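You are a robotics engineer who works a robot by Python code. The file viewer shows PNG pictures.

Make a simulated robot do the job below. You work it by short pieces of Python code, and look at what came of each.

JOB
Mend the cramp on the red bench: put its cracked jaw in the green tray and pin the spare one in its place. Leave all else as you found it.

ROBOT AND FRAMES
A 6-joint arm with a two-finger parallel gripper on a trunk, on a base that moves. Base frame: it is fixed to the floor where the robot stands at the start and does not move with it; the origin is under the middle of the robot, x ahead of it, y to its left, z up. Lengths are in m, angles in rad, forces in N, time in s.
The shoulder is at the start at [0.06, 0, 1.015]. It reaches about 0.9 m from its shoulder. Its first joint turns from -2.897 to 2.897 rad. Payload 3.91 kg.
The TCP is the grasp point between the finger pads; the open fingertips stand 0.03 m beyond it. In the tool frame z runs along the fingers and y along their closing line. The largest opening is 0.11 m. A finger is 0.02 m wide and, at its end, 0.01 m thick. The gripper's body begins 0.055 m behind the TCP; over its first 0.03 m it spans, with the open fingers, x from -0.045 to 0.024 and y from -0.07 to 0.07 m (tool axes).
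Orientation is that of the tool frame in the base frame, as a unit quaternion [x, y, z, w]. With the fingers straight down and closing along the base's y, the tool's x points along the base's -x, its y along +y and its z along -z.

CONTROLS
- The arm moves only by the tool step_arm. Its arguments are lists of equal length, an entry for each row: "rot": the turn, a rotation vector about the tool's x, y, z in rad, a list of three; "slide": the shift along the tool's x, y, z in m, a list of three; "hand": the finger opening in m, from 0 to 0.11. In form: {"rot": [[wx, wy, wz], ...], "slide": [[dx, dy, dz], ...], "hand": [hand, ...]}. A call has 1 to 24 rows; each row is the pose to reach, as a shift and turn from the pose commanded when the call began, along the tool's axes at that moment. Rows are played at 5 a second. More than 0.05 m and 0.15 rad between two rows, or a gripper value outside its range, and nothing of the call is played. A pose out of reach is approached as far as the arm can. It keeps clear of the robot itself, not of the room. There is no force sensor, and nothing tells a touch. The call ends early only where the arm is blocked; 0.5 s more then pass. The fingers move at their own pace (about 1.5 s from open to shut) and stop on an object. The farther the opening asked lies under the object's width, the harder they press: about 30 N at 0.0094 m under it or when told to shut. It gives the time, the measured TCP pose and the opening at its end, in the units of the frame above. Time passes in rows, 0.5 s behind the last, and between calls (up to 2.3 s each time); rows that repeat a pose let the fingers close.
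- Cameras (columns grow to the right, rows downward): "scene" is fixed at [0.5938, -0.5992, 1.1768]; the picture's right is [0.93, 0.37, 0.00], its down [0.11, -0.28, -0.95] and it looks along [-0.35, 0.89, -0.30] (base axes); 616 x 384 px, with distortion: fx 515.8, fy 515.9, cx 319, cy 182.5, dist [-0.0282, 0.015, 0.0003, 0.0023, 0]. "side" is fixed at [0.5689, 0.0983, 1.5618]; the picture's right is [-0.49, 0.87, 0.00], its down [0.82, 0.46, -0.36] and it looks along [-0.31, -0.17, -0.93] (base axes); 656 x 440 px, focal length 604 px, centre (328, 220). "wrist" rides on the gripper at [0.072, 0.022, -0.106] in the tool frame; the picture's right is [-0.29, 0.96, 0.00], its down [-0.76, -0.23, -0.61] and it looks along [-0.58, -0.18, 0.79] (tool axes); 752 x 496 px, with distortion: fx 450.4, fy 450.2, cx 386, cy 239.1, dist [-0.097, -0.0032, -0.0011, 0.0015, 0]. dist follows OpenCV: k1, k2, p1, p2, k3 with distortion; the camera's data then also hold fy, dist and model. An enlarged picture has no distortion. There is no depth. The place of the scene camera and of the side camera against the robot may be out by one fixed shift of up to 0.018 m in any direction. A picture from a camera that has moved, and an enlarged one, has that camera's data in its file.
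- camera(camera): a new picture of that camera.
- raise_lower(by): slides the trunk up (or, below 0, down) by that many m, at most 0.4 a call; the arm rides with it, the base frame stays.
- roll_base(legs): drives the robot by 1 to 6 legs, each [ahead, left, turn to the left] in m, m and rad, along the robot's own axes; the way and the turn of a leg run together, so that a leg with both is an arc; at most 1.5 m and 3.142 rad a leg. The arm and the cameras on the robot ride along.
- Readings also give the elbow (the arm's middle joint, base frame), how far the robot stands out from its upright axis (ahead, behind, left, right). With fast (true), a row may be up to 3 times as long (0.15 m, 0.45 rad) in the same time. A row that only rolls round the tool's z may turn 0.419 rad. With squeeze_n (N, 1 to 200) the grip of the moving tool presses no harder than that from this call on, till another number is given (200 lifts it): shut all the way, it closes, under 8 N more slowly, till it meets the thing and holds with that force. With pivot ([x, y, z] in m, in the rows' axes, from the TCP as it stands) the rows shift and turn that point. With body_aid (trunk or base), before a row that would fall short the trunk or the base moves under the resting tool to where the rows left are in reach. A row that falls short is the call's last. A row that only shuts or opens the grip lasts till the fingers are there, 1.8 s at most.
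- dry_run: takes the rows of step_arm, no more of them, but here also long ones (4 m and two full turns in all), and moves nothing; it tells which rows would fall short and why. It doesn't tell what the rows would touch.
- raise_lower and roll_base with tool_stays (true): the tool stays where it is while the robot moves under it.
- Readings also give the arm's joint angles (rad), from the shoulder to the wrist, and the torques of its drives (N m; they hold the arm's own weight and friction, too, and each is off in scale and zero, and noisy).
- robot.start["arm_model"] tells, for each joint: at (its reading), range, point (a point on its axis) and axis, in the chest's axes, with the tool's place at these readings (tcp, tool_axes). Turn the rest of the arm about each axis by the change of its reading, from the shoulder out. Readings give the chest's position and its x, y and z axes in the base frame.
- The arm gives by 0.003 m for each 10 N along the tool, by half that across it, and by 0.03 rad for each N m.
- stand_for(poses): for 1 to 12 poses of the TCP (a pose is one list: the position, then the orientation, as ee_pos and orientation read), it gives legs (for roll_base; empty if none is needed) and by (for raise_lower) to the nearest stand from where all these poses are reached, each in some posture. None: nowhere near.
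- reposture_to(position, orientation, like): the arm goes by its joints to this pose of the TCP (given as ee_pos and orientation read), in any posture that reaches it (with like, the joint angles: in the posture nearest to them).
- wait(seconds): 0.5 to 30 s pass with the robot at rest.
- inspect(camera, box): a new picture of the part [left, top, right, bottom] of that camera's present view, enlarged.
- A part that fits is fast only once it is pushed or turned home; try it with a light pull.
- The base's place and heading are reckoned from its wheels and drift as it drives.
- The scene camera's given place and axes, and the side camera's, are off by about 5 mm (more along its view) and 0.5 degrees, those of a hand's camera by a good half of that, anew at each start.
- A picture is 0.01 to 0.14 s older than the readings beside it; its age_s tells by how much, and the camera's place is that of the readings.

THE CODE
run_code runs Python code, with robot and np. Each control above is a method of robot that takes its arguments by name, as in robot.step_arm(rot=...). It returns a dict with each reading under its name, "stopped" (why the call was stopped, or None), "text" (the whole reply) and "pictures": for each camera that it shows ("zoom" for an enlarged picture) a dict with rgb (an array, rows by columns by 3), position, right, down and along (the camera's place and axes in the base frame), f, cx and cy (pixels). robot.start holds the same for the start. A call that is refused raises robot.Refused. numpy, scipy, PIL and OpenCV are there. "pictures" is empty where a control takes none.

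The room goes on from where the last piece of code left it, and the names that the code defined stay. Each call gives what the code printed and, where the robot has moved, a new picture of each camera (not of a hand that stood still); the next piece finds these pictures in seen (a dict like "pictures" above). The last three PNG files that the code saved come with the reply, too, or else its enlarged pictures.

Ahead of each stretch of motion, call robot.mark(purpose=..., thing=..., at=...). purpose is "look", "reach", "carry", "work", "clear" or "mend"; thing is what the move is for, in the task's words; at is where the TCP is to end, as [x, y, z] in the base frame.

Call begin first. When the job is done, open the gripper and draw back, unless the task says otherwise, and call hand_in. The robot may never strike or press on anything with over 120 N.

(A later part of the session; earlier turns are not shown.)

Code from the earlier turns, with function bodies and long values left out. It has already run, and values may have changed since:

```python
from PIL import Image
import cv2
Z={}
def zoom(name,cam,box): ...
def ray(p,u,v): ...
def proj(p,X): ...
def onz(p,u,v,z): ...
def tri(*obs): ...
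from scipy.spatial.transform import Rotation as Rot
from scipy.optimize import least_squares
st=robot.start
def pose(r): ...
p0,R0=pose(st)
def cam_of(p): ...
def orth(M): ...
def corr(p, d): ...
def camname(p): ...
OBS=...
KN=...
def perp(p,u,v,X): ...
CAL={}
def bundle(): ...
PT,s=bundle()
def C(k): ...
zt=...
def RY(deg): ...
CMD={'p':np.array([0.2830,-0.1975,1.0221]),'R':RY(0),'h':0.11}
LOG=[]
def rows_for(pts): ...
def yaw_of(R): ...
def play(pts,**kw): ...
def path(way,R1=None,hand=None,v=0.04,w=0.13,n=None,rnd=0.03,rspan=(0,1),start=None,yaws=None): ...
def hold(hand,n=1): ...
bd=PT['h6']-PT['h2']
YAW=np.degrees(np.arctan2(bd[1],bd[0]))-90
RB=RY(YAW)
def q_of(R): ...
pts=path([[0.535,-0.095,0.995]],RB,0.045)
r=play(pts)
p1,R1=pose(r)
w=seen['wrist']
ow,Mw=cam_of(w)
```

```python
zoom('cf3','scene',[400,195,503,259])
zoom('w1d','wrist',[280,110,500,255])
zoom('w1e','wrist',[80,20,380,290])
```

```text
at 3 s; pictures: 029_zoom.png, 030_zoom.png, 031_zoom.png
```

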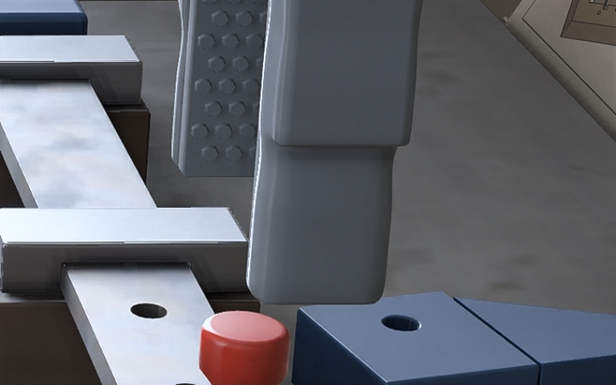

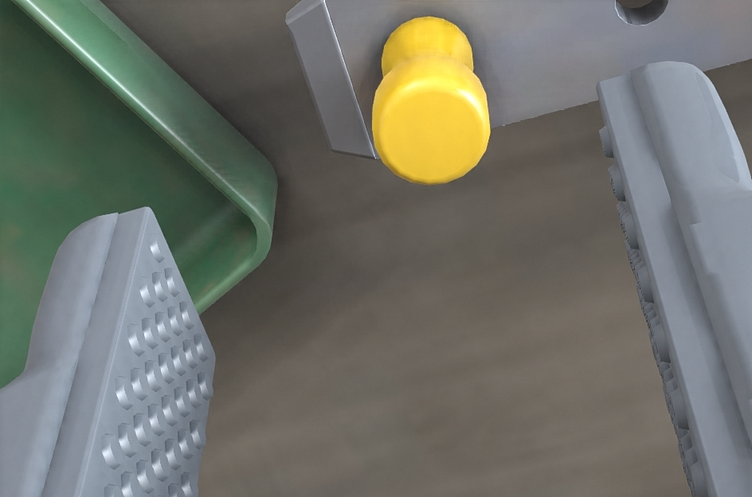

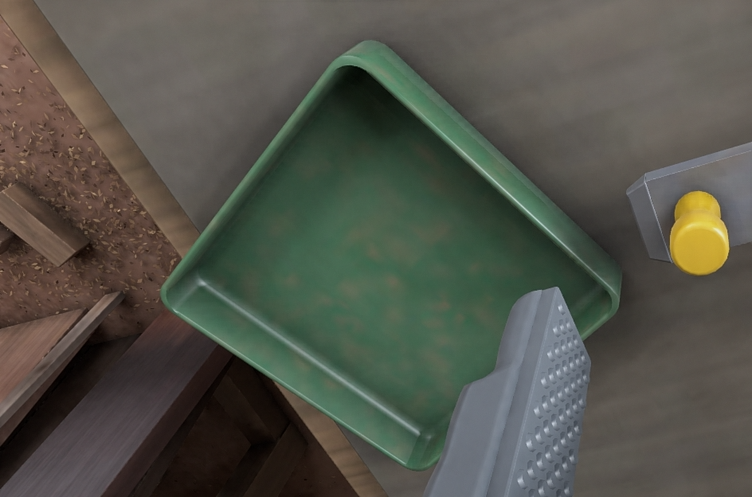

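```python
HP={}   # hand stands: reading, reported wrist camera
ZP={}   # picture -> hand stand
def stand(name,r,w=None):
    w=w or r['pictures']['wrist']; HP[name]=dict(p=pose(r)[0],R=pose(r)[1],o=cam_of(w)[0],M=orth(cam_of(w)[1]),open=r['opening'],cp=CMD['p'].copy(),cR=CMD['R'].copy())
stand('0',st); HP['0']['cp']=np.array([0.2830,-0.1975,1.0221]); HP['0']['cR']=RY(0)
stand('1',r,seen['wrist'])
for k in ('wl','wr'): ZP[k]='0'
for k in ('w1a','w1b','w1c','w1d','w1e'): ZP[k]='1'
MN_o=np.array([0.0715,0.0218,-0.1064]); MN_M=orth(np.array([[-0.2918,0.9565,0],[-0.7600,-0.2318,-0.6072],[-0.5808,-0.1772,0.7945]]).T)
# known points on the hand: picture,u,v,stand,tool point,sigma
KN=[('wl',362,84,'0',[.01,-.0555,.03],.0002),('wl',504,327,'0',[-.01,-.0555,.03],.0002),
    ('wr',231,113,'0',[.01,.0555,.03],.0002),('wr',256,432,'0',[-.01,.0555,.03],.0002),
    ('cf2',226,311,'0',[.01,.0555,.03],.0004),('cf2',320,323,'0',[-.01,.0555,.03],.0004),
    ('cf',246,349,'0',[-.01,-.0555,.03],.001),('sf',300,385,'0',[-.01,.0555,.03],.001),
    ('w1d',149,206,'1',[.01,-.0229,.03],.0002),('w1d',216,358,'1',[-.01,-.0229,.03],.0002),('w1d',596,82,'1',[.01,.0229,.03],.0002),
    ('cf3',184,177,'1',[.01,.0229,.03],.0004)]
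OBS['ytop'].append(('w1a',262,349)); OBS['h2'].append(('w1a',549.5,165.5)); OBS['bcn'].append(('w1a',118,163)); OBS['bcf'].append(('w1a',191,381))
OBS['h3'].append(('w1b',72.5,347)); OBS['rtop'].append(('w1b',395,343)); OBS['j1'].append(('w1b',231,196)); OBS['j2'].append(('w1b',234,423)); OBS['j3'].append(('w1b',491,356))
OBS['j4']=[('s2',369,229),('w1b',516,117)]; OBS['h5']=[('s2',402,324),('w1b',550,214)]
OBS['k1']=[('c4',278.5,225),('w1c',222.5,320.5)]; OBS['k2']=[('c4',217,153),('w1c',524,256)]
OBS['kc1']=[('c4',274,265),('w1c',78,299)]; OBS['kc2']=[('c4',352,265),('w1c',83,401)]; OBS['kc3']=[('c4',225,121),('w1c',668,278)]; OBS['kc4']=[('c4',156,122),('w1c',692,165)]
OBS['kb1']=[('c4',267,329),('w1c',37,229)]; OBS['kb4']=[('c4',150,179),('w1c',611,97)]
def setcam(p,o,M):
    q=dict(p); q['position']=o; q['right'],q['down'],q['along']=M.T; return q
SOL={}
def bundle(verbose=True):
    names=list(OBS); hs=list(HP); nh=len(hs); b=21+6*nh
    X0=[PT[n] if n in PT else tri(*[(Z[k],u,v) for k,u,v in OBS[n]])[0] for n in names]
    used={o[0] for n in names for o in OBS[n]}|{k[0] for k in KN}
    RAY={}
    for k,u,v in [o for n in names for o in OBS[n]]+[x[:3] for x in KN]:
        o,d=ray(setcam(Z[k],np.zeros(3),np.eye(3)),u,v); a=np.cross(d,[0,1,0]); a/=np.linalg.norm(a); RAY[k,u,v]=np.array([a,np.cross(d,a)])
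    base={c:(cam_of(Z[k])[0],orth(cam_of(Z[k])[1])) for c,k in (('scene','c1'),('side','s1'))}
    def unpack(x):
        cams={}
        for j,c in enumerate(('scene','side')):
            o,M=base[c]; cams[c]=(o+M@x[6*j:6*j+3]+x[18:21],M@Rot.from_rotvec(x[6*j+3:6*j+6]).as_matrix())
        mo=MN_o+MN_M@x[12:15]; mM=MN_M@Rot.from_rotvec(x[15:18]).as_matrix(); T={}
        for i,h in enumerate(hs):
            y=x[21+6*i:27+6*i]; T[h]=(HP[h]['p']+y[:3],Rot.from_rotvec(y[3:]).as_matrix()@HP[h]['R'])
            cams[h]=(T[h][0]+T[h][1]@mo,T[h][1]@mM)
        return cams,T,(mo,mM)
    def key(k): return ZP[k] if k in ZP else camname(Z[k])
    KEY={k:key(k) for k in used}
    def f(x,det=None):
        cams,T,_=unpack(x)
        r=[x[0:3]/[.004,.004,.008],x[3:6]/.006,x[6:9]/[.004,.004,.008],x[9:12]/.006,x[12:15]/[.002,.002,.004],x[15:18]/.004,x[18:21]/.008]
        for i,h in enumerate(hs):
            y=x[21+6*i:27+6*i]; H=HP[h]; p,R=T[h]
            r+=[y[:3]/.0006,y[3:]/.002,(p+R@MN_o-H['o'])/.0008,Rot.from_matrix(R@MN_M@H['M'].T).as_rotvec()/.002]
            if H['cp'] is not None: r+=[(p-H['cp'])/.0008]
        for i,n in enumerate(names):
            for k,u,v in OBS[n]:
                o,M=cams[KEY[k]]; e=RAY[k,u,v]@(M.T@(x[b+3*i:b+3+3*i]-o)); r.append(e/(.0002 if k in ZP else .0003))
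                if det is not None and np.linalg.norm(e)>.0005: det.append((n,k,np.round(e*1e3,1)))
        for k,u,v,h,X,s in KN:
            o,M=cams[KEY[k]]; e=RAY[k,u,v]@(M.T@(T[h][0]+T[h][1]@X-o)); r.append(e/s)
            if det is not None and np.linalg.norm(e)>.0004: det.append((X,k,np.round(e*1e3,1)))
        return np.concatenate(r)
    s=least_squares(f,np.concatenate([np.zeros(b)]+X0),x_scale=1e-3,loss='soft_l1',f_scale=2)
    det=[]; f(s.x,det); SOL['cams'],SOL['T'],SOL['mount']=unpack(s.x)
    PT.update({n:s.x[b+3*i:b+3+3*i] for i,n in enumerate(names)})
    print('cost',s.cost,'mount',SOL['mount'][0],s.x[15:18]); print(det)
    for i,h in enumerate(hs): print(' stand',h,SOL['T'][h][0],'d',s.x[21+6*i:27+6*i]*1e3)
    if verbose:
        for k in names: print(k,PT[k])
def C(k):
    return setcam(Z[k],*SOL['cams'][ZP[k] if k in ZP else camname(Z[k])])
def CT(k):  # wrist picture in the tool frame
    return setcam(Z[k] if isinstance(k,str) else k,*SOL['mount'])
bundle()
```

```text
cost 32.80750107238425 mount [ 0.0744  0.0199 -0.1072] [ 0.0027 -0.003  -0.0057]
[('j1', 's2', array([-0.2,  0.5])), ('j3', 's2', array([ 0.1, -0.5])), ([-0.01, 0.0555, 0.03], 'wr', array([0.1, 0.4])), ([-0.01, -0.0555, 0.03], 'cf', array([-2.1,  0.6])), ([-0.01, 0.0555, 0.03], 'sf', array([-0.4, -0.2]))]
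 stand 0 [ 0.2832 -0.1972  1.0224] d [ 0.4743 -0.4794 -0.3288  0.3599 -0.0374 -0.4417]
 stand 1 [ 0.5351 -0.095   0.9954] d [0.0326 0.3996 0.3108 1.2818 0.9315 0.5834]
ytop [ 0.5645 -0.0857  0.8803]
h2 [ 0.5503 -0.0506  0.8507]
h3 [ 0.5337 -0.009   0.8505]
bcn [ 0.555  -0.1045  0.8504]
bcf [ 0.5842 -0.0926  0.8504]
rtop [0.5169 0.0327 0.8877]
h6 [0.4838 0.1161 0.8502]
j1 [0.5017 0.0091 0.8575]
j2 [0.5438 0.026  0.8581]
j3 [0.5257 0.0717 0.8576]
jt1 [0.4374 0.0227 0.8567]
jt2 [0.4327 0.0342 0.857 ]
supb [0.3943 0.2501 0.7872]
strap [0.4437 0.1305 0.856 ]
j4 [0.4842 0.0548 0.8573]
h5 [0.5005 0.0744 0.8503]
k1 [0.6568 0.0994 0.8151]
k2 [0.6348 0.1554 0.8146]
kc1 [0.654  0.0664 0.8154]
kc2 [0.6814 0.0774 0.8153]
kc3 [0.638  0.1893 0.8138]
kc4 [0.6104 0.1776 0.8143]
kb1 [0.6548 0.0668 0.7876]
kb4 [0.6108 0.1785 0.7859]
at 3 s; pictures: none, as the robot has not moved
```

```python
bd=PT['h6']-PT['h2']; YAW=np.degrees(np.arctan2(bd[1],bd[0]))-90; print(YAW)
RB=RY(YAW); U=np.array([-np.sin(np.radians(YAW)),np.cos(np.radians(YAW)),0]); V=np.array([U[1],-U[0],0]); ZZ=np.array([0,0,1.])
g=np.array([0.5645,-0.0857,0.8865])
robot.mark(purpose='reach',thing='yellow end pin',at=g.tolist())
r=play(path([g+[0,0,0.055],g],RB,0.04,v=0.025))
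stand('2',r)
zoom('w2a','wrist',[290,100,510,245]); ZP['w2a']='2'
zoom('c2a','scene',[410,270,530,360])
zoom('w2b','wrist',[500,0,752,200]); ZP['w2b']='2'
```

```text
21.742141859125013
t 4.8 stopped None pos [ 0.5643 -0.0869  0.8879] err mm [-0.2 -1.2  1.4] rot err [-0.0063  0.0008  0.0008] open 0.0396
   q [0.168, 0.794, 0.0, 1.318, -0.005, 1.03, -0.545] tau [-0.02, -18.6, 0.5, -5.44, 0.02, -0.14, 0.08] trunk [-0.455, 0.135]
Traceback (most recent call last):
  File "code14", line 7, in <module>
    stand('2',r)
    ~~~~~^^^^^^^
  File "code13", line 5, in stand
    w=w or r['pictures']['wrist']; HP[name]=dict(p=pose(r)[0],R=pose(r)[1],o=cam_of(w)[0],M=orth(cam_of(w)[1]),open=r['opening'],cp=CMD['p'].copy(),cR=CMD['R'].copy())
           ~~~~~~~~~~~~~^^^^^^^^^
KeyError: 'wrist'
at 5 s; pictures: scene, wrist, side
```

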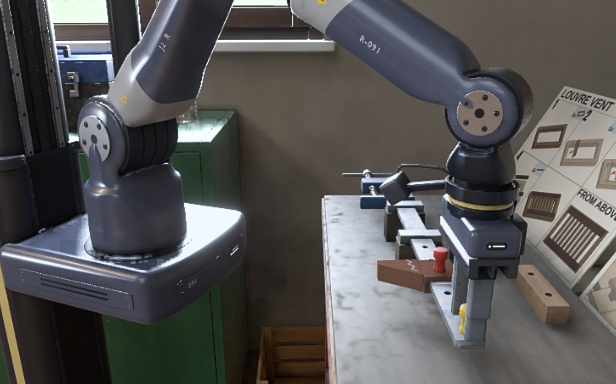

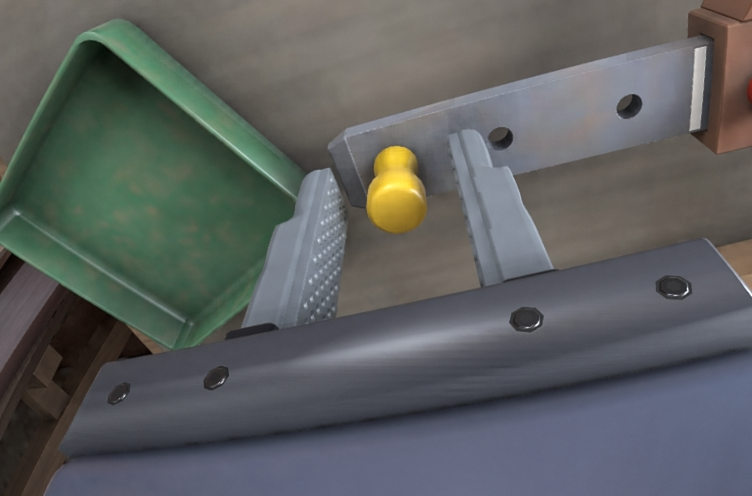

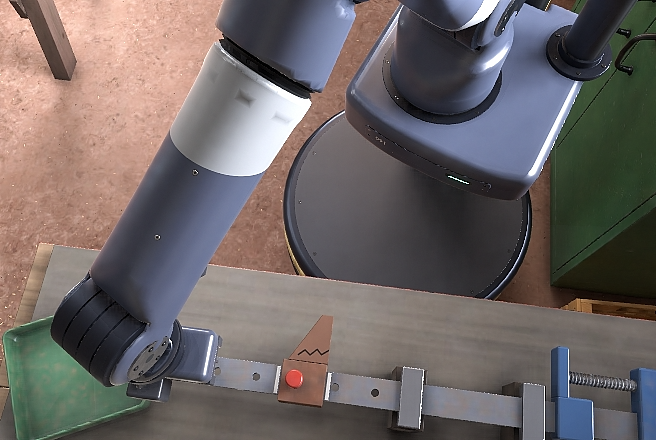

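```python
def stand(name):
    r=robot.camera(camera='wrist'); w=r['pictures']['wrist']
    rr=r if 'ee_pos' in r else LOG[-1][2]
    HP[name]=dict(p=pose(rr)[0],R=pose(rr)[1],o=cam_of(w)[0],M=orth(cam_of(w)[1]),open=rr['opening'],cp=CMD['p'].copy(),cR=CMD['R'].copy())
    print(name,'ee',rr['ee_pos'],'from cam',cam_of(w)[0]-orth(cam_of(w)[1])@MN_M.T@MN_o,'cmd',CMD['p'],rr['opening'])
    return r
rr=stand('2'); print(rr.keys())
zoom('w2a','wrist',[310,110,530,255]); ZP['w2a']='2'
zoom('c2a','scene',[410,270,530,360])
zoom('w2b','wrist',[530,0,752,160]); ZP['w2b']='2'
```

```text
2 ee [0.5643, -0.0869, 0.8879] from cam [ 0.5641 -0.0864  0.8868] cmd [ 0.5645 -0.0857  0.8865] 0.0396
dict_keys(['stopped', 'text', 'taken', 'pictures'])
at 5 s; pictures: 035_zoom.png, 036_zoom.png, 037_zoom.png
```

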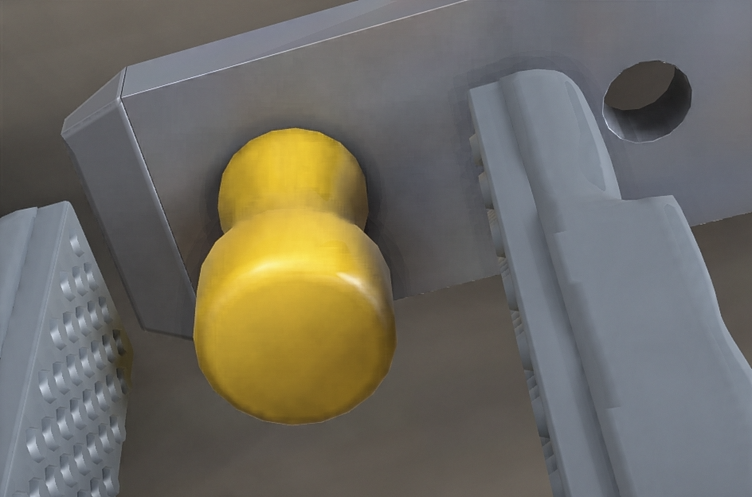

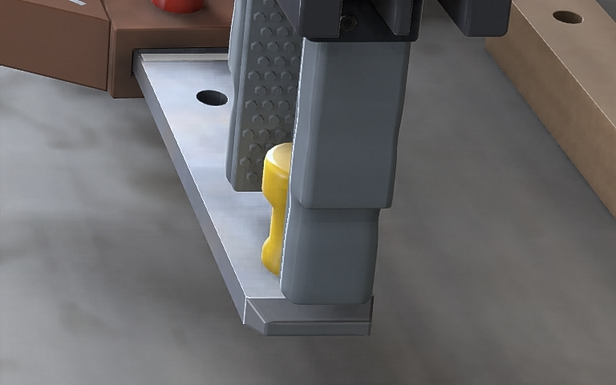

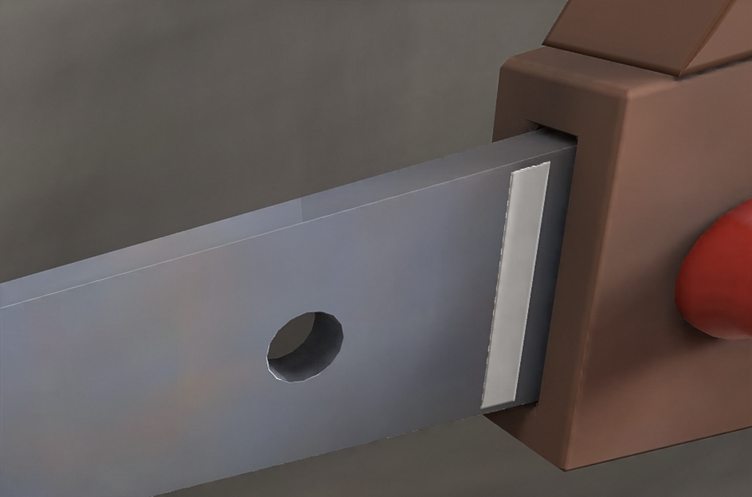

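```python
OBS['ytop'].append(('w2a',295,342)); OBS['h2'].append(('w2a',647,101)); OBS['bcn'].append(('w2a',122,98)); OBS['h3'].append(('w2b',304.5,346.5))
OBS['j1'].append(('w2b',626,95)); OBS['j2'].append(('w2b',565,470))
KN+=[('w2a',69,199,'2',[.01,-.0204,.03],.0002),('w2a',468,89,'2',[.01,.0204,.03],.0002),('c2a',233,191,'2',[.01,.0204,.03],.0004)]
KN=[k for k in KN if k[0]!='cf']
bundle()
p,R=SOL['T']['2']; print('pin top in tool',R.T@(PT['ytop']-p))
h1=PT['h2']-U*0.0448; print(h1, np.linalg.norm(PT['h6']-PT['h2'])/4)
```

```text
cost 42.97187405745596 mount [ 0.0741  0.0198 -0.1075] [ 0.0054 -0.0029 -0.0057]
[('j3', 's2', array([ 0. , -0.5])), ([-0.01, 0.0555, 0.03], 'wr', array([0.1, 0.5]))]
 stand 0 [ 0.283  -0.1972  1.0223] d [ 0.3341 -0.4987 -0.3759  0.2393  0.058  -0.1223]
 stand 1 [ 0.5353 -0.0952  0.9948] d [ 0.2227  0.1762 -0.3144  0.5901  0.7799 -0.0092]
 stand 2 [ 0.5643 -0.0863  0.888 ] d [-0.0309  0.6489  0.1047  1.1078  0.3019  1.9163]
ytop [ 0.5646 -0.0861  0.8788]
h2 [ 0.5505 -0.0508  0.8493]
h3 [ 0.5339 -0.009   0.849 ]
bcn [ 0.5552 -0.1048  0.8491]
bcf [ 0.5844 -0.0929  0.849 ]
rtop [0.5172 0.0328 0.8864]
h6 [0.484  0.1165 0.8486]
j1 [0.5021 0.0091 0.8561]
j2 [0.5441 0.0261 0.8565]
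j3 [0.526 0.072 0.856]
jt1 [0.4374 0.0229 0.8554]
jt2 [0.4326 0.0344 0.8557]
supb [0.3943 0.2511 0.7853]
strap [0.4438 0.131  0.8545]
j4 [0.4843 0.0551 0.8558]
h5 [0.5007 0.0747 0.8488]
k1 [0.6575 0.0997 0.8129]
k2 [0.6356 0.1561 0.8123]
kc1 [0.6547 0.0666 0.8133]
kc2 [0.6822 0.0777 0.8131]
kc3 [0.6388 0.1902 0.8114]
kc4 [0.611  0.1785 0.812 ]
kb1 [0.6554 0.067  0.7854]
kb4 [0.6114 0.1793 0.7835]
pin top in tool [-0.0004  0.0001  0.0092]
[ 0.5671 -0.0925  0.8493] 0.045013544774105366
at 5 s; pictures: none, as the robot has not moved
```

```python
def circ(c,r,ax=None,n=48):
    t=np.linspace(0,2*np.pi,n); a,b=(np.array([1.,0,0]),np.array([0,1.,0]))
    return np.array(c)+r*(np.outer(np.cos(t),a)+np.outer(np.sin(t),b))
def overlay(pic,polys,fn,scale=2):
    im=np.array(Image.fromarray(pic['rgb']).resize((pic['rgb'].shape[1]*scale,pic['rgb'].shape[0]*scale),Image.LANCZOS))
    for P,col in polys:
        q=np.array([(proj(pic,X)+.5)*scale-.5 for X in P])
        cv2.polylines(im,[np.round(q*16).astype(np.int32)],False,col,1,cv2.LINE_AA,4)
    Image.fromarray(im).save(fn)
yt=PT['ytop']; zb=0.8491
polys=[(circ([yt[0],yt[1],yt[2]-.0015],.009),(255,0,0)),(circ([yt[0],yt[1],yt[2]-.009],.009),(255,0,0)),(circ([yt[0],yt[1],zb+.004],.008),(0,0,255)),(circ([yt[0],yt[1],zb],.008),(0,255,0)),(circ(PT['h2'],.0045),(0,255,0))]
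overlay(C('w2a'),polys,'o1.png'); overlay(C('c1'),polys,'o2.png')
```

```text
at 5 s; pictures: o1.png, o2.png
```

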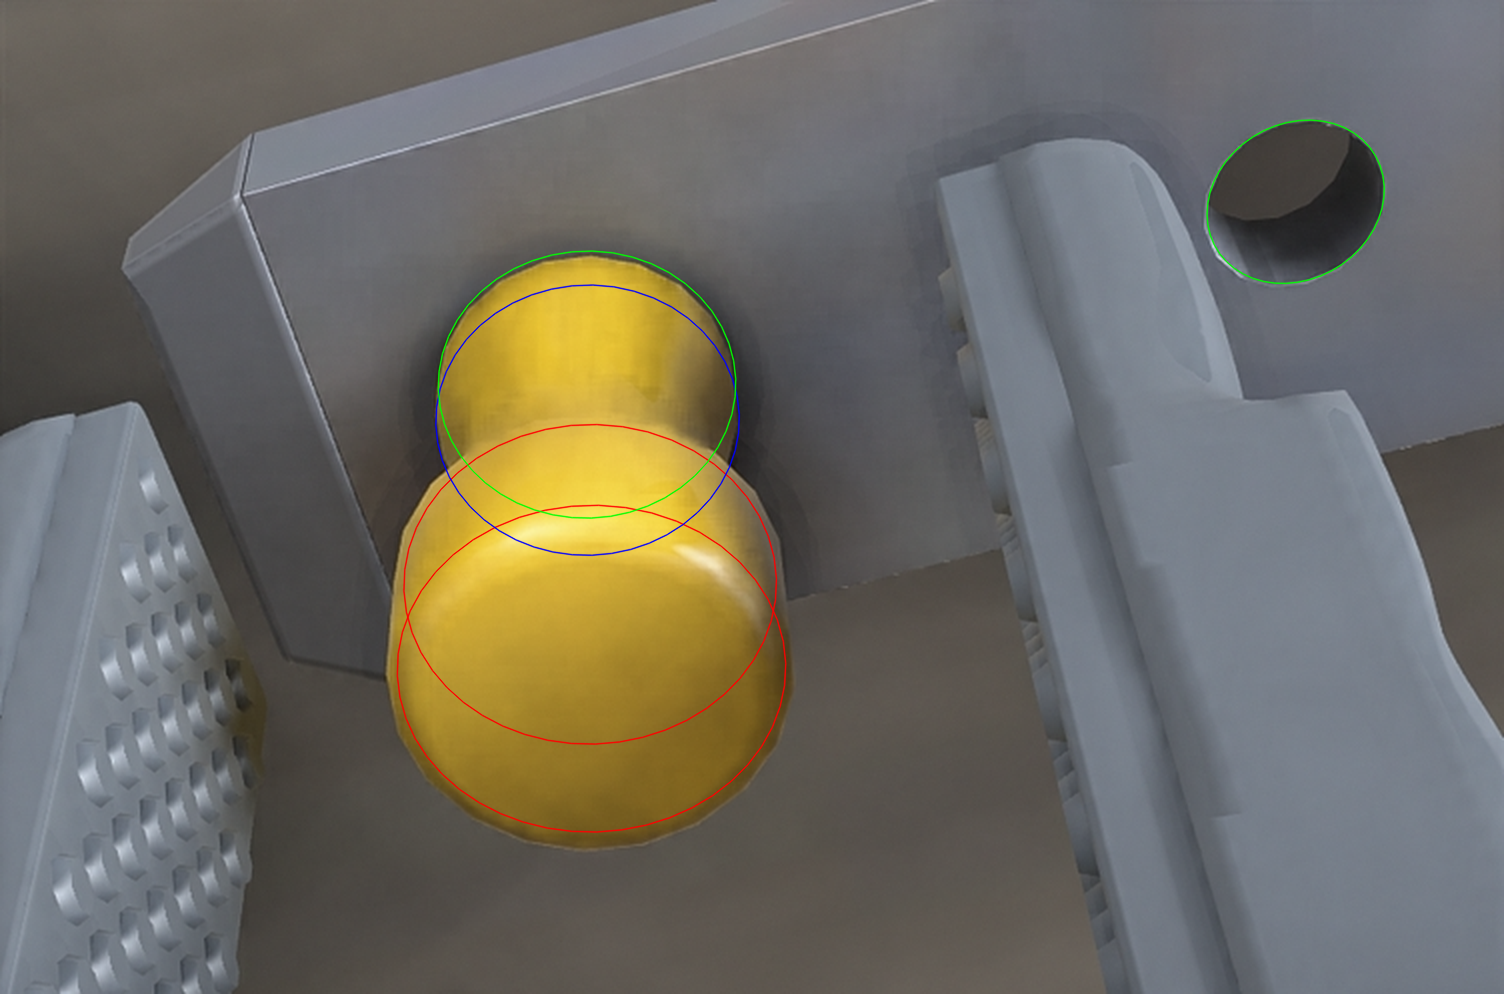

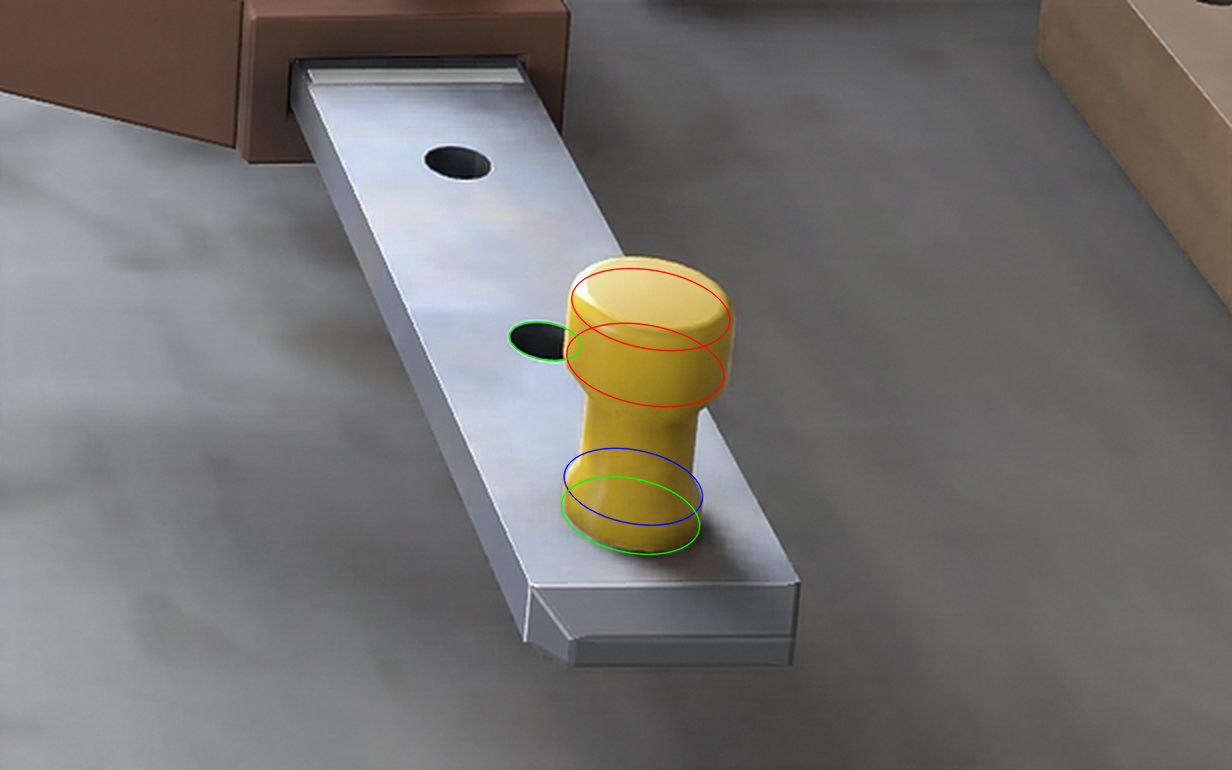

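```python
GY=CMD['p'].copy()
robot.mark(purpose='work',thing='yellow end pin',at=(GY+[0,0,0.045]).tolist())
r=play(hold(0.0))
r=play(path([GY+[0,0,0.045]],v=0.01))
stand('3')
zoom('w3a','wrist',[300,60,520,230]); ZP['w3a']='3'
zoom('c3a','scene',[410,250,530,360])
```

```text
t 5.5 stopped None pos [ 0.5642 -0.087   0.8881] err mm [-0.3 -1.3  1.6] rot err [-0.0066  0.0028  0.0008] open 0.0173
   q [0.168, 0.794, 0.0, 1.318, -0.007, 1.031, -0.545] tau [0.28, -18.88, 0.45, -5.77, -0.03, -0.1, 0.03] trunk [-0.455, 0.135]
t 7.0 stopped None pos [ 0.5635 -0.0855  0.9326] err mm [-1.   0.2  1.1] rot err [-0.0016 -0.0023  0.0008] open 0.0173
   q [0.169, 0.724, 0.0, 1.286, -0.002, 1.126, -0.548] tau [-0.15, -18.28, 0.52, -5.93, -0.05, 0.02, 0.07] trunk [-0.455, 0.135]
3 ee [0.5635, -0.0855, 0.9326] from cam [ 0.563  -0.0876  0.9325] cmd [ 0.5645 -0.0857  0.9315] 0.0173
at 7 s; pictures: scene, wrist, side, 041_zoom.png, 042_zoom.png
```

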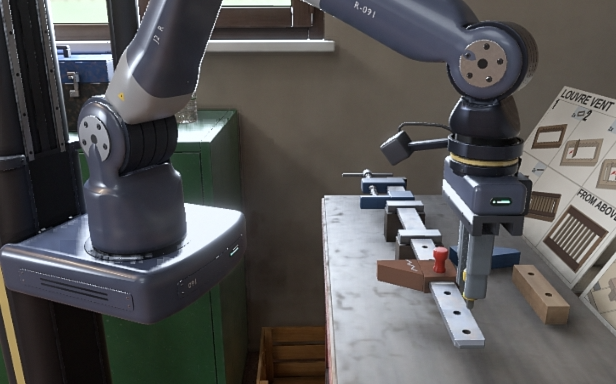

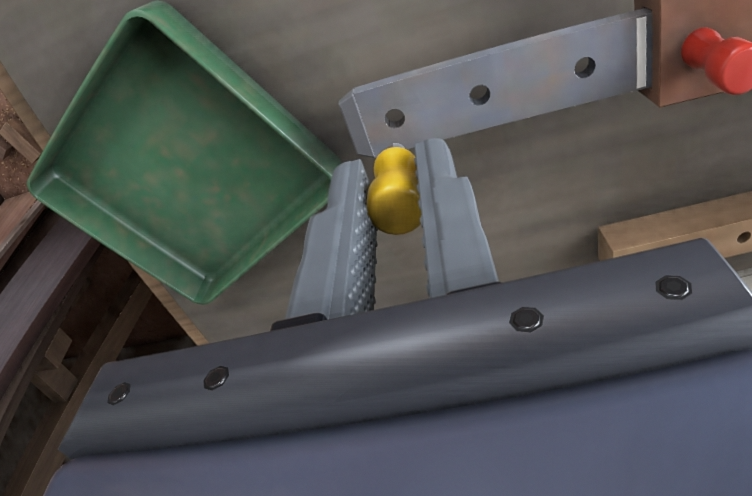

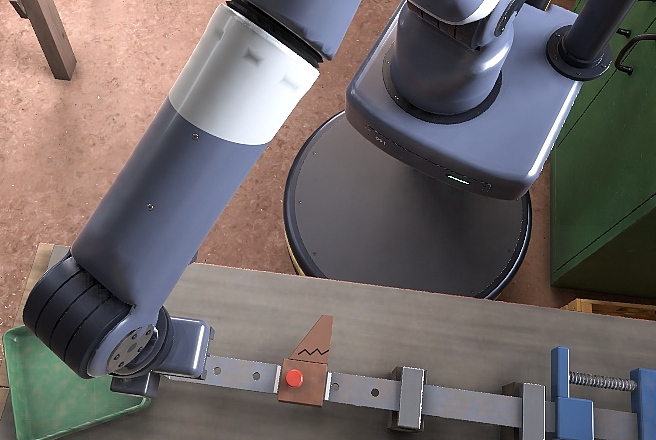

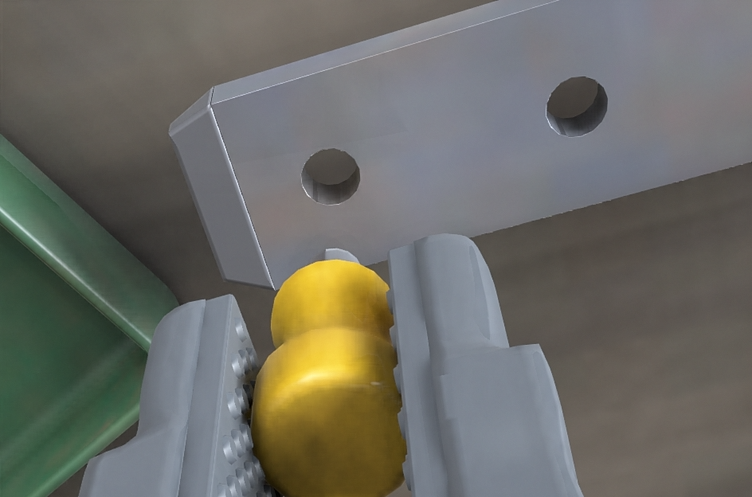

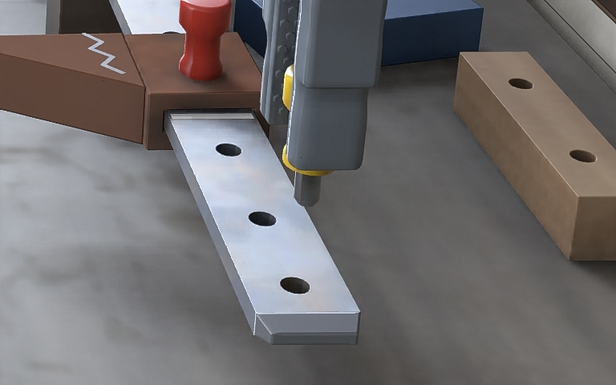

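```python
zoom('c3b','scene',[420,270,523,334])
OBS['h1']=[('w3a',330.5,176.5),('c3a',294.5,285.5)]; OBS['h2'].append(('w3a',576.5,106.5)); OBS['bcn'].append(('w3a',213,105)); OBS['bcf'].append(('w3a',274,288))
KN+=[('w3a',233,293,'3',[.01,-.0092,.03],.0003),('w3a',388,250,'3',[.01,.0092,.03],.0003)]
bundle(False); print(PT['h1'])
p,R=SOL['T']['3']
def tcirc(p,R,c,r): return p+(R@circ(c,r).T).T
def pinpolys(p,R,x,y,z0,L):
    return [(tcirc(p,R,[x,y,z0+.002],.0095),(255,0,0)),(tcirc(p,R,[x,y,z0+.03],.008),(0,255,0)),(tcirc(p,R,[x,y,z0+.03+L-.003],.0038),(0,255,255)),(tcirc(p,R,[x,y,z0+.03+L],.002),(255,0,255))]
polys=pinpolys(p,R,-.0004,0,.0088,.014)
overlay(C('w3a'),polys,'o1.png'); overlay(C('c3b'),polys,'o2.png')
```

```text
cost 50.38091678750317 mount [ 0.0741  0.0197 -0.1074] [ 0.0053 -0.0026 -0.0057]
[('j3', 's2', array([ 0. , -0.5])), ([-0.01, 0.0555, 0.03], 'wr', array([0.1, 0.5]))]
 stand 0 [ 0.283  -0.1972  1.0223] d [ 0.3214 -0.4865 -0.3692  0.25    0.0632 -0.1126]
 stand 1 [ 0.5352 -0.0952  0.9948] d [ 0.1053  0.2129 -0.2977  0.6682  0.9537 -0.1465]
 stand 2 [ 0.5642 -0.0861  0.888 ] d [-0.1491  0.7581  0.102   1.2292  0.4016  1.8965]
 stand 3 [ 0.5639 -0.0862  0.9323] d [ 0.3952 -0.6948 -0.34    0.4108 -1.0153  1.581 ]
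[ 0.5644 -0.086   0.8493]
at 7 s; pictures: o1.png, o2.png
```

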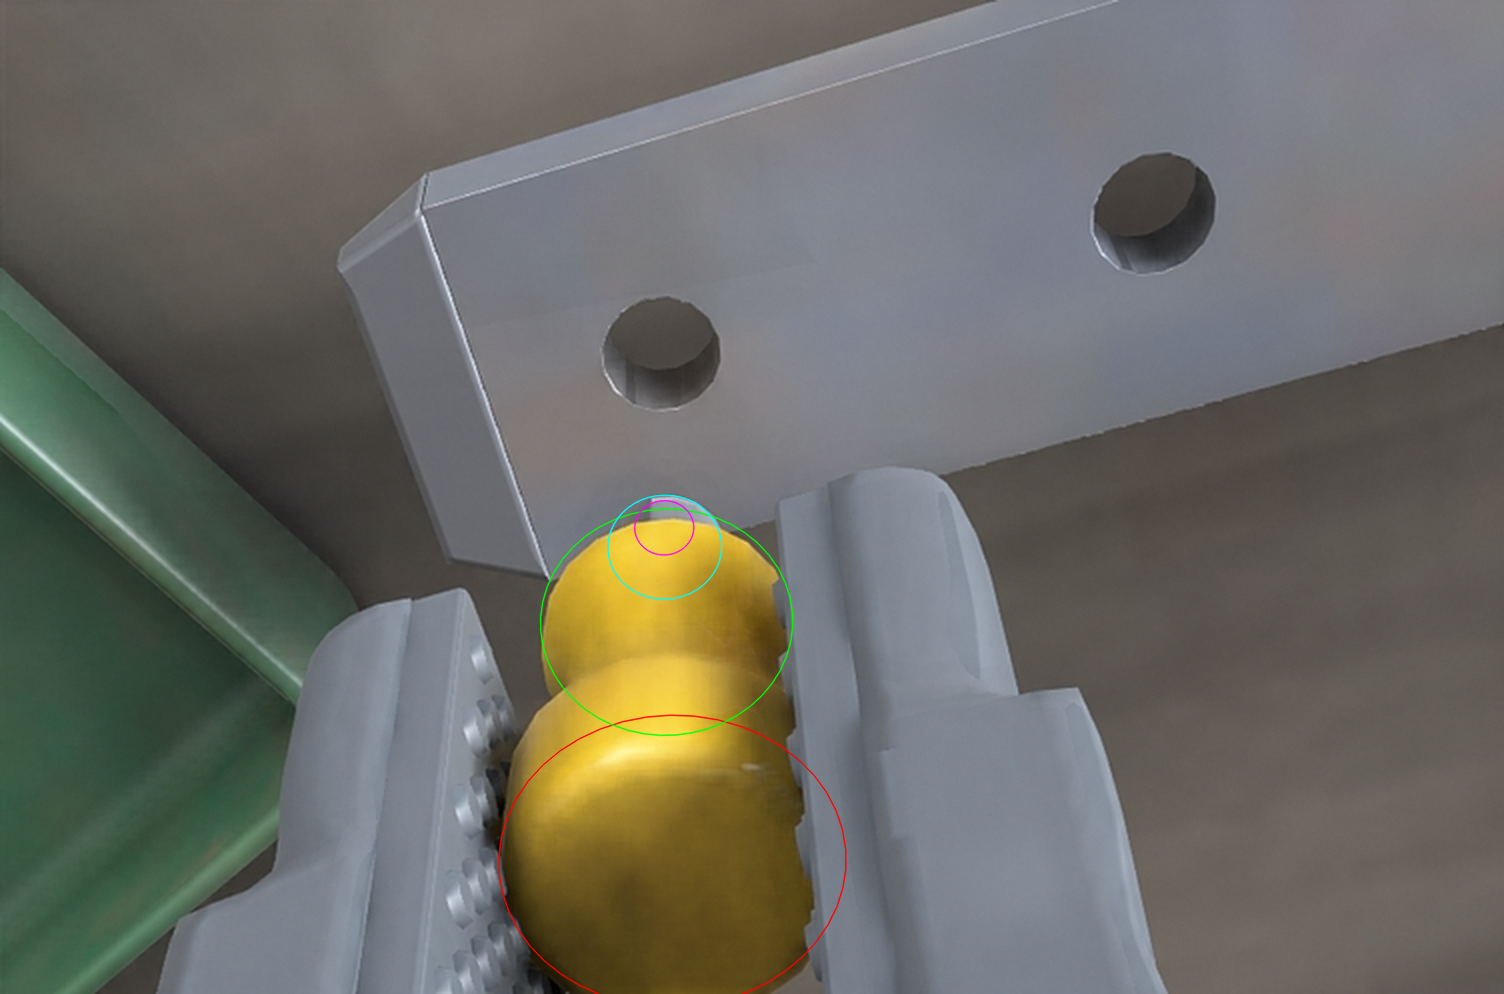

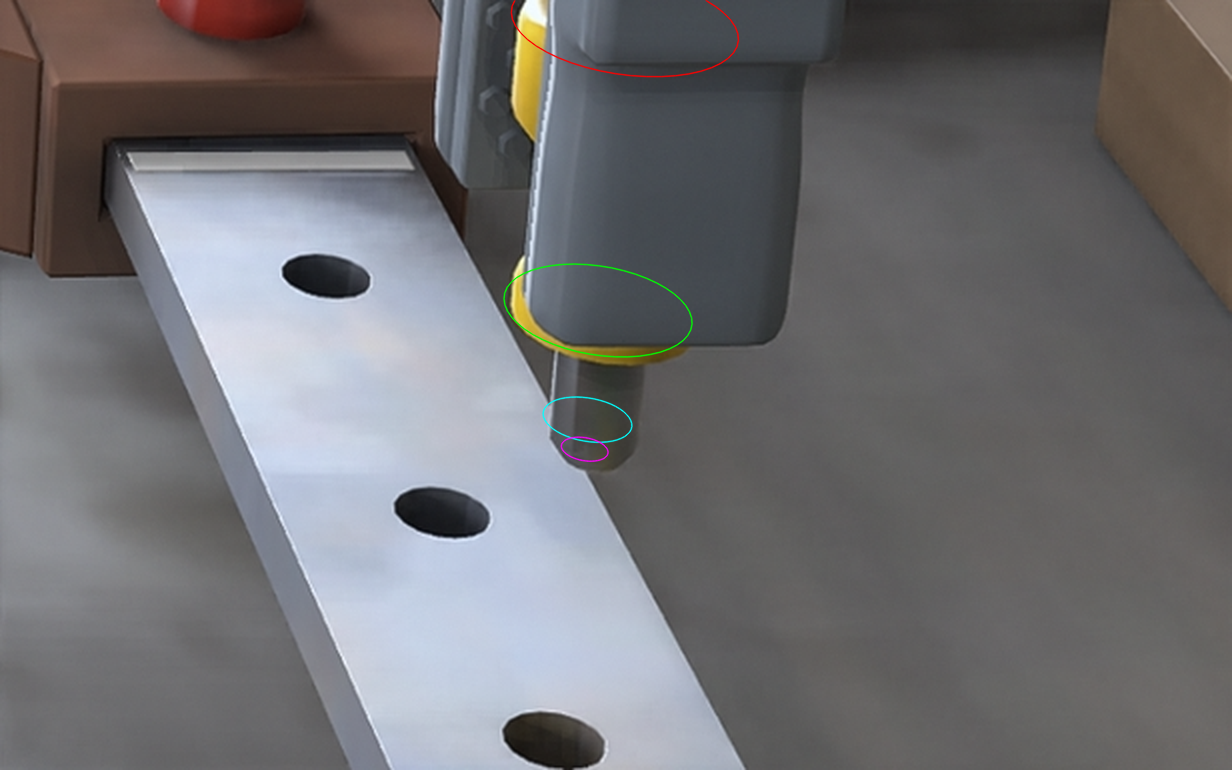

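```python
cc=C('c4')
for u,v in ((165,0),(352,188),(385,235),(520,375)):
    X=onz(cc,u,v,0.785); print(X,'lateral from k1',(X-PT['k1'])@V,'along',(X-PT['k1'])@U)
sc=setcam(st['pictures']['scene'],*SOL['cams']['scene'])
B=onz(sc,485,197,0.785); o,d=ray(sc,563,85); t=((B-o)@U)/(d@U); T=o+t*d; print(B,T,(T-B)@V,(T-B)[2])
tipT=np.array([-.0009,0,.0533])
hov=PT['k1']+[0,0,0.012]-RB@tipT; print(hov)
pts=path([[0.575,-0.065,0.945],[hov[0]-.005,hov[1]-.01,0.935],hov],v=0.035)
print(len(pts),robot.dry_run(**rows_for(pts))['text'])
```

```text
[0.6134 0.3924 0.785 ] lateral from k1 0.0676348114517318 along 0.2880364655917108
[0.6937 0.199  0.785 ] lateral from k1 0.07061989706938658 along 0.07868364518994914
[0.7036 0.1603 0.785 ] lateral from k1 0.06547425545248675 along 0.03906087060196705
[0.7406 0.069  0.785 ] lateral from k1 0.0660498718409198 along -0.05941865041272421
[0.5435 0.569  0.785 ] [0.6762 0.6219 1.0357] 0.14282647735134799 0.2506535416986989
[0.6564 0.0994 0.8784]
10 every row is in reach
at 7 s; pictures: scene, wrist, side
```

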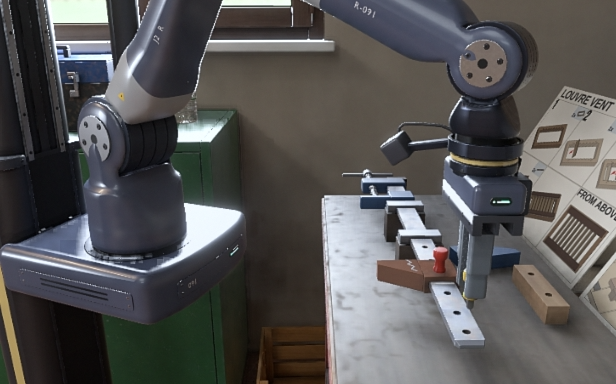

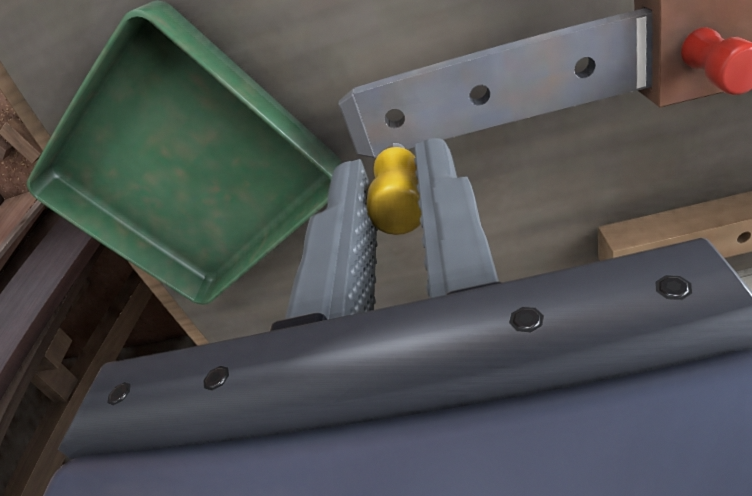

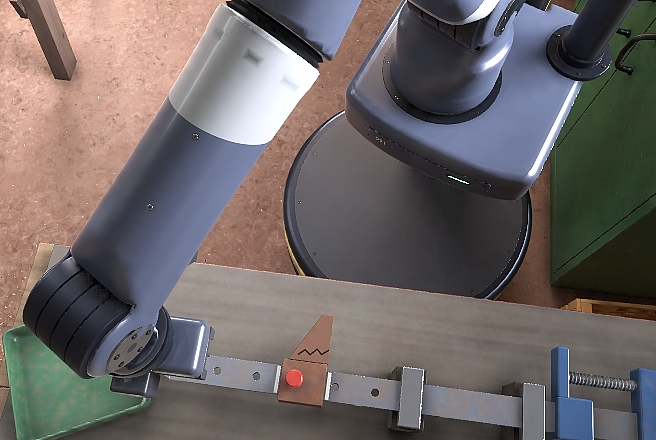

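```python
robot.mark(purpose='carry',thing='yellow end pin',at=(hov-[0,0,0.026]).tolist())
r=play(path([[hov[0]-.003,hov[1]-.006,0.925],hov],v=0.035))
stand('4')
zoom('w4a','wrist',[300,60,520,205]); ZP['w4a']='4'
zoom('c4a','scene',[495,250,598,314])
zoom('w4b','wrist',[480,0,752,180]); ZP['w4b']='4'
```

```text
t 9.3 stopped None pos [0.6566 0.0994 0.8779] err mm [ 0.1506 -0.0241 -0.4634] rot err [-0.0016 -0.0023  0.0008] open 0.0173
   q [-0.164, 1.033, 0.0, 0.887, -0.002, 1.218, -0.215] tau [0.16, -23.28, 0.47, -6.33, -0.01, 0.03, 0.0] trunk [-0.455, 0.135]
4 ee [0.6566, 0.0994, 0.8779] from cam [0.6564 0.0975 0.8779] cmd [0.6564 0.0994 0.8784] 0.0173
at 9 s; pictures: scene, wrist, side, 049_zoom.png, 050_zoom.png, 051_zoom.png
```

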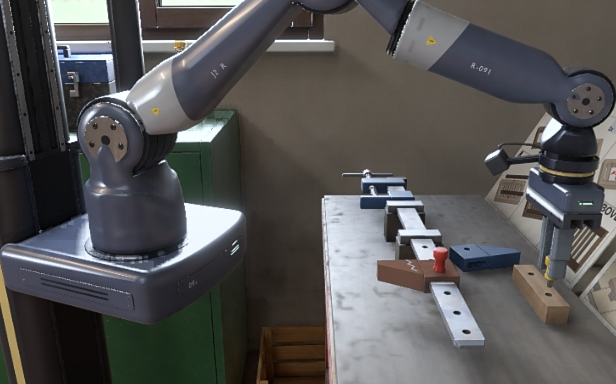

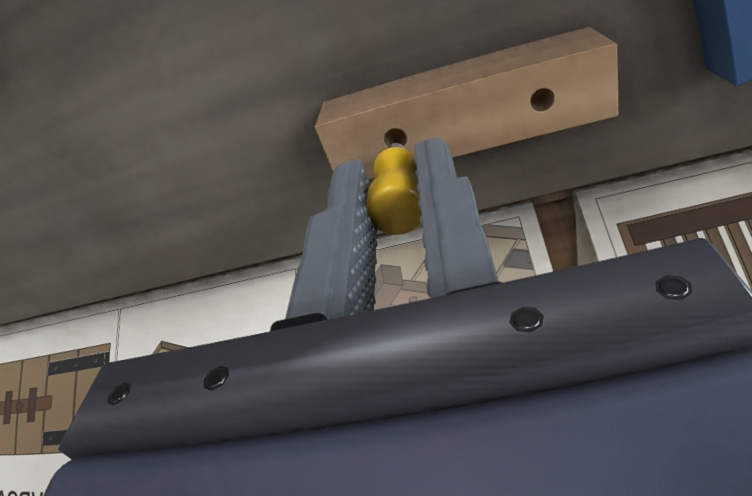

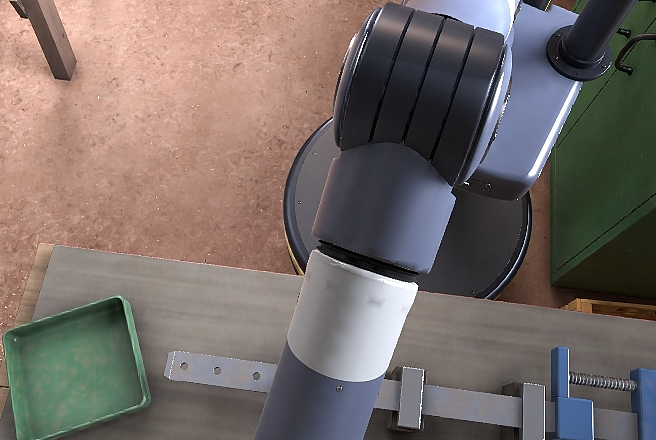

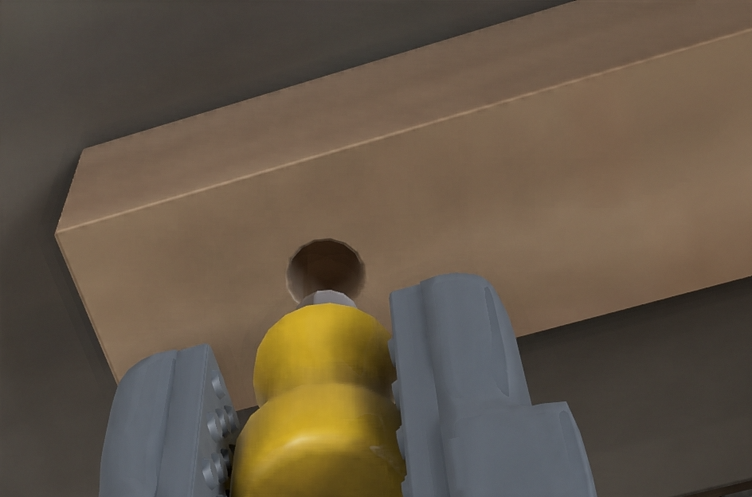

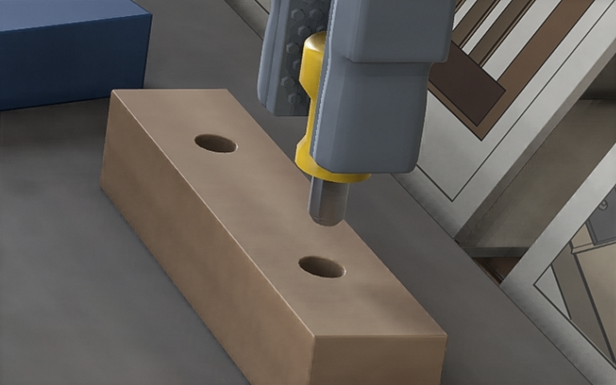

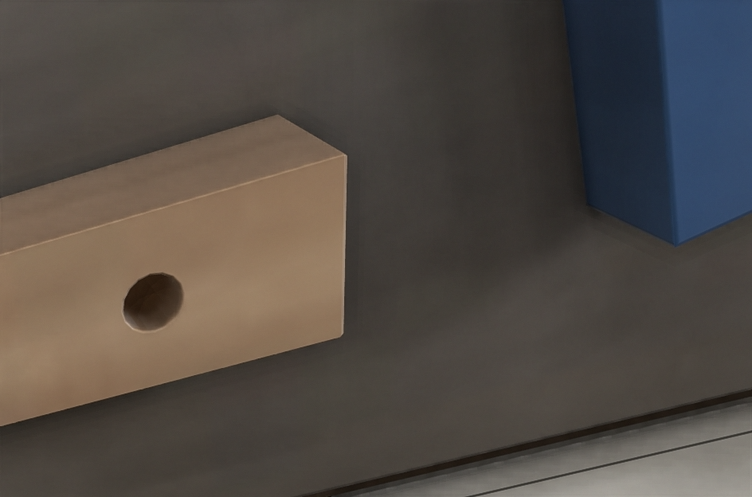

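```python
OBS['k1']+=[('w4a',326,274),('c4a',322.5,267)]; OBS['k2']+=[('w4b',153,301.5),('c4a',216,143.5)]
OBS['kc1']+=[('w4a',56,234),('c4a',314,336)]; OBS['kb1'].append(('w4a',83,150)); OBS['kc4']+=[('w4b',347,155),('c4a',111,90)]; OBS['kc3']+=[('w4b',343,336),('c4a',227,89)]; OBS['kb4']+=[('w4b',278,114),('c4a',101,189)]
OBS['n1']=[('w4b',677,245),('c3',502,149)]; OBS['n1b']=[('w4b',589,207),('c3',495,219)]
KN+=[('w4a',208,343,'4',[.01,-.0092,.03],.0003),('w4a',389,292,'4',[.01,.0092,.03],.0003),('c4a',268,116,'4',[.01,.0092,.03],.0004)]
bundle(False)
for k in ('k1','k2','kb1','kb4','n1','n1b','h1'): print(k,PT[k])
p,R=SOL['T']['4']; print('hole in tool',R.T@(PT['k1']-p))
polys=pinpolys(p,R,-.0009,0,.0088,.0145)+[(circ(PT['k1'],.0045),(255,255,0)),(np.array([p+R@[-.0009,0,.05],p+R@[-.0009,0,.066]]),(255,255,255))]
overlay(C('w4a'),polys,'o1.png'); overlay(C('c4a'),polys,'o2.png')
```

```text
cost 64.03409930404045 mount [ 0.0744  0.0199 -0.1073] [ 0.0028 -0.0034 -0.0042]
[('j2', 'c2', array([ 0.5, -0.1])), ('j3', 's2', array([ 0.1, -0.5])), ('kc3', 'c4', array([ 0.5, -0.2])), ([-0.01, 0.0555, 0.03], 'wr', array([0.1, 0.6])), ([0.01, 0.0229, 0.03], 'cf3', array([0.3, 0.3])), ([0.01, 0.0092, 0.03], 'c4a', array([-1. ,  0.5]))]
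 stand 0 [ 0.2831 -0.1972  1.0223] d [ 0.3635 -0.5128 -0.4096  0.2136  0.0506 -0.1401]
 stand 1 [ 0.5352 -0.0951  0.9948] d [ 0.1127  0.2745 -0.265   0.2055  1.2029 -0.394 ]
 stand 2 [ 0.5644 -0.0862  0.8882] d [0.0567 0.7486 0.2635 1.3371 0.2828 1.7148]
 stand 3 [ 0.564  -0.0862  0.9323] d [ 0.5242 -0.7213 -0.2887  0.394  -1.1489  1.571 ]
 stand 4 [0.6562 0.099  0.8779] d [-0.4387 -0.413  -0.0259  0.2713 -0.2877  0.1697]
k1 [0.6578 0.0995 0.8137]
k2 [0.6357 0.1553 0.8136]
kb1 [0.6554 0.0666 0.7864]
kb4 [0.6114 0.1778 0.7852]
n1 [0.6205 0.2379 0.8098]
n1b [0.6209 0.2376 0.787 ]
h1 [ 0.5646 -0.086   0.8494]
hole in tool [-0.0016 -0.      0.0642]
at 9 s; pictures: o1.png, o2.png
```

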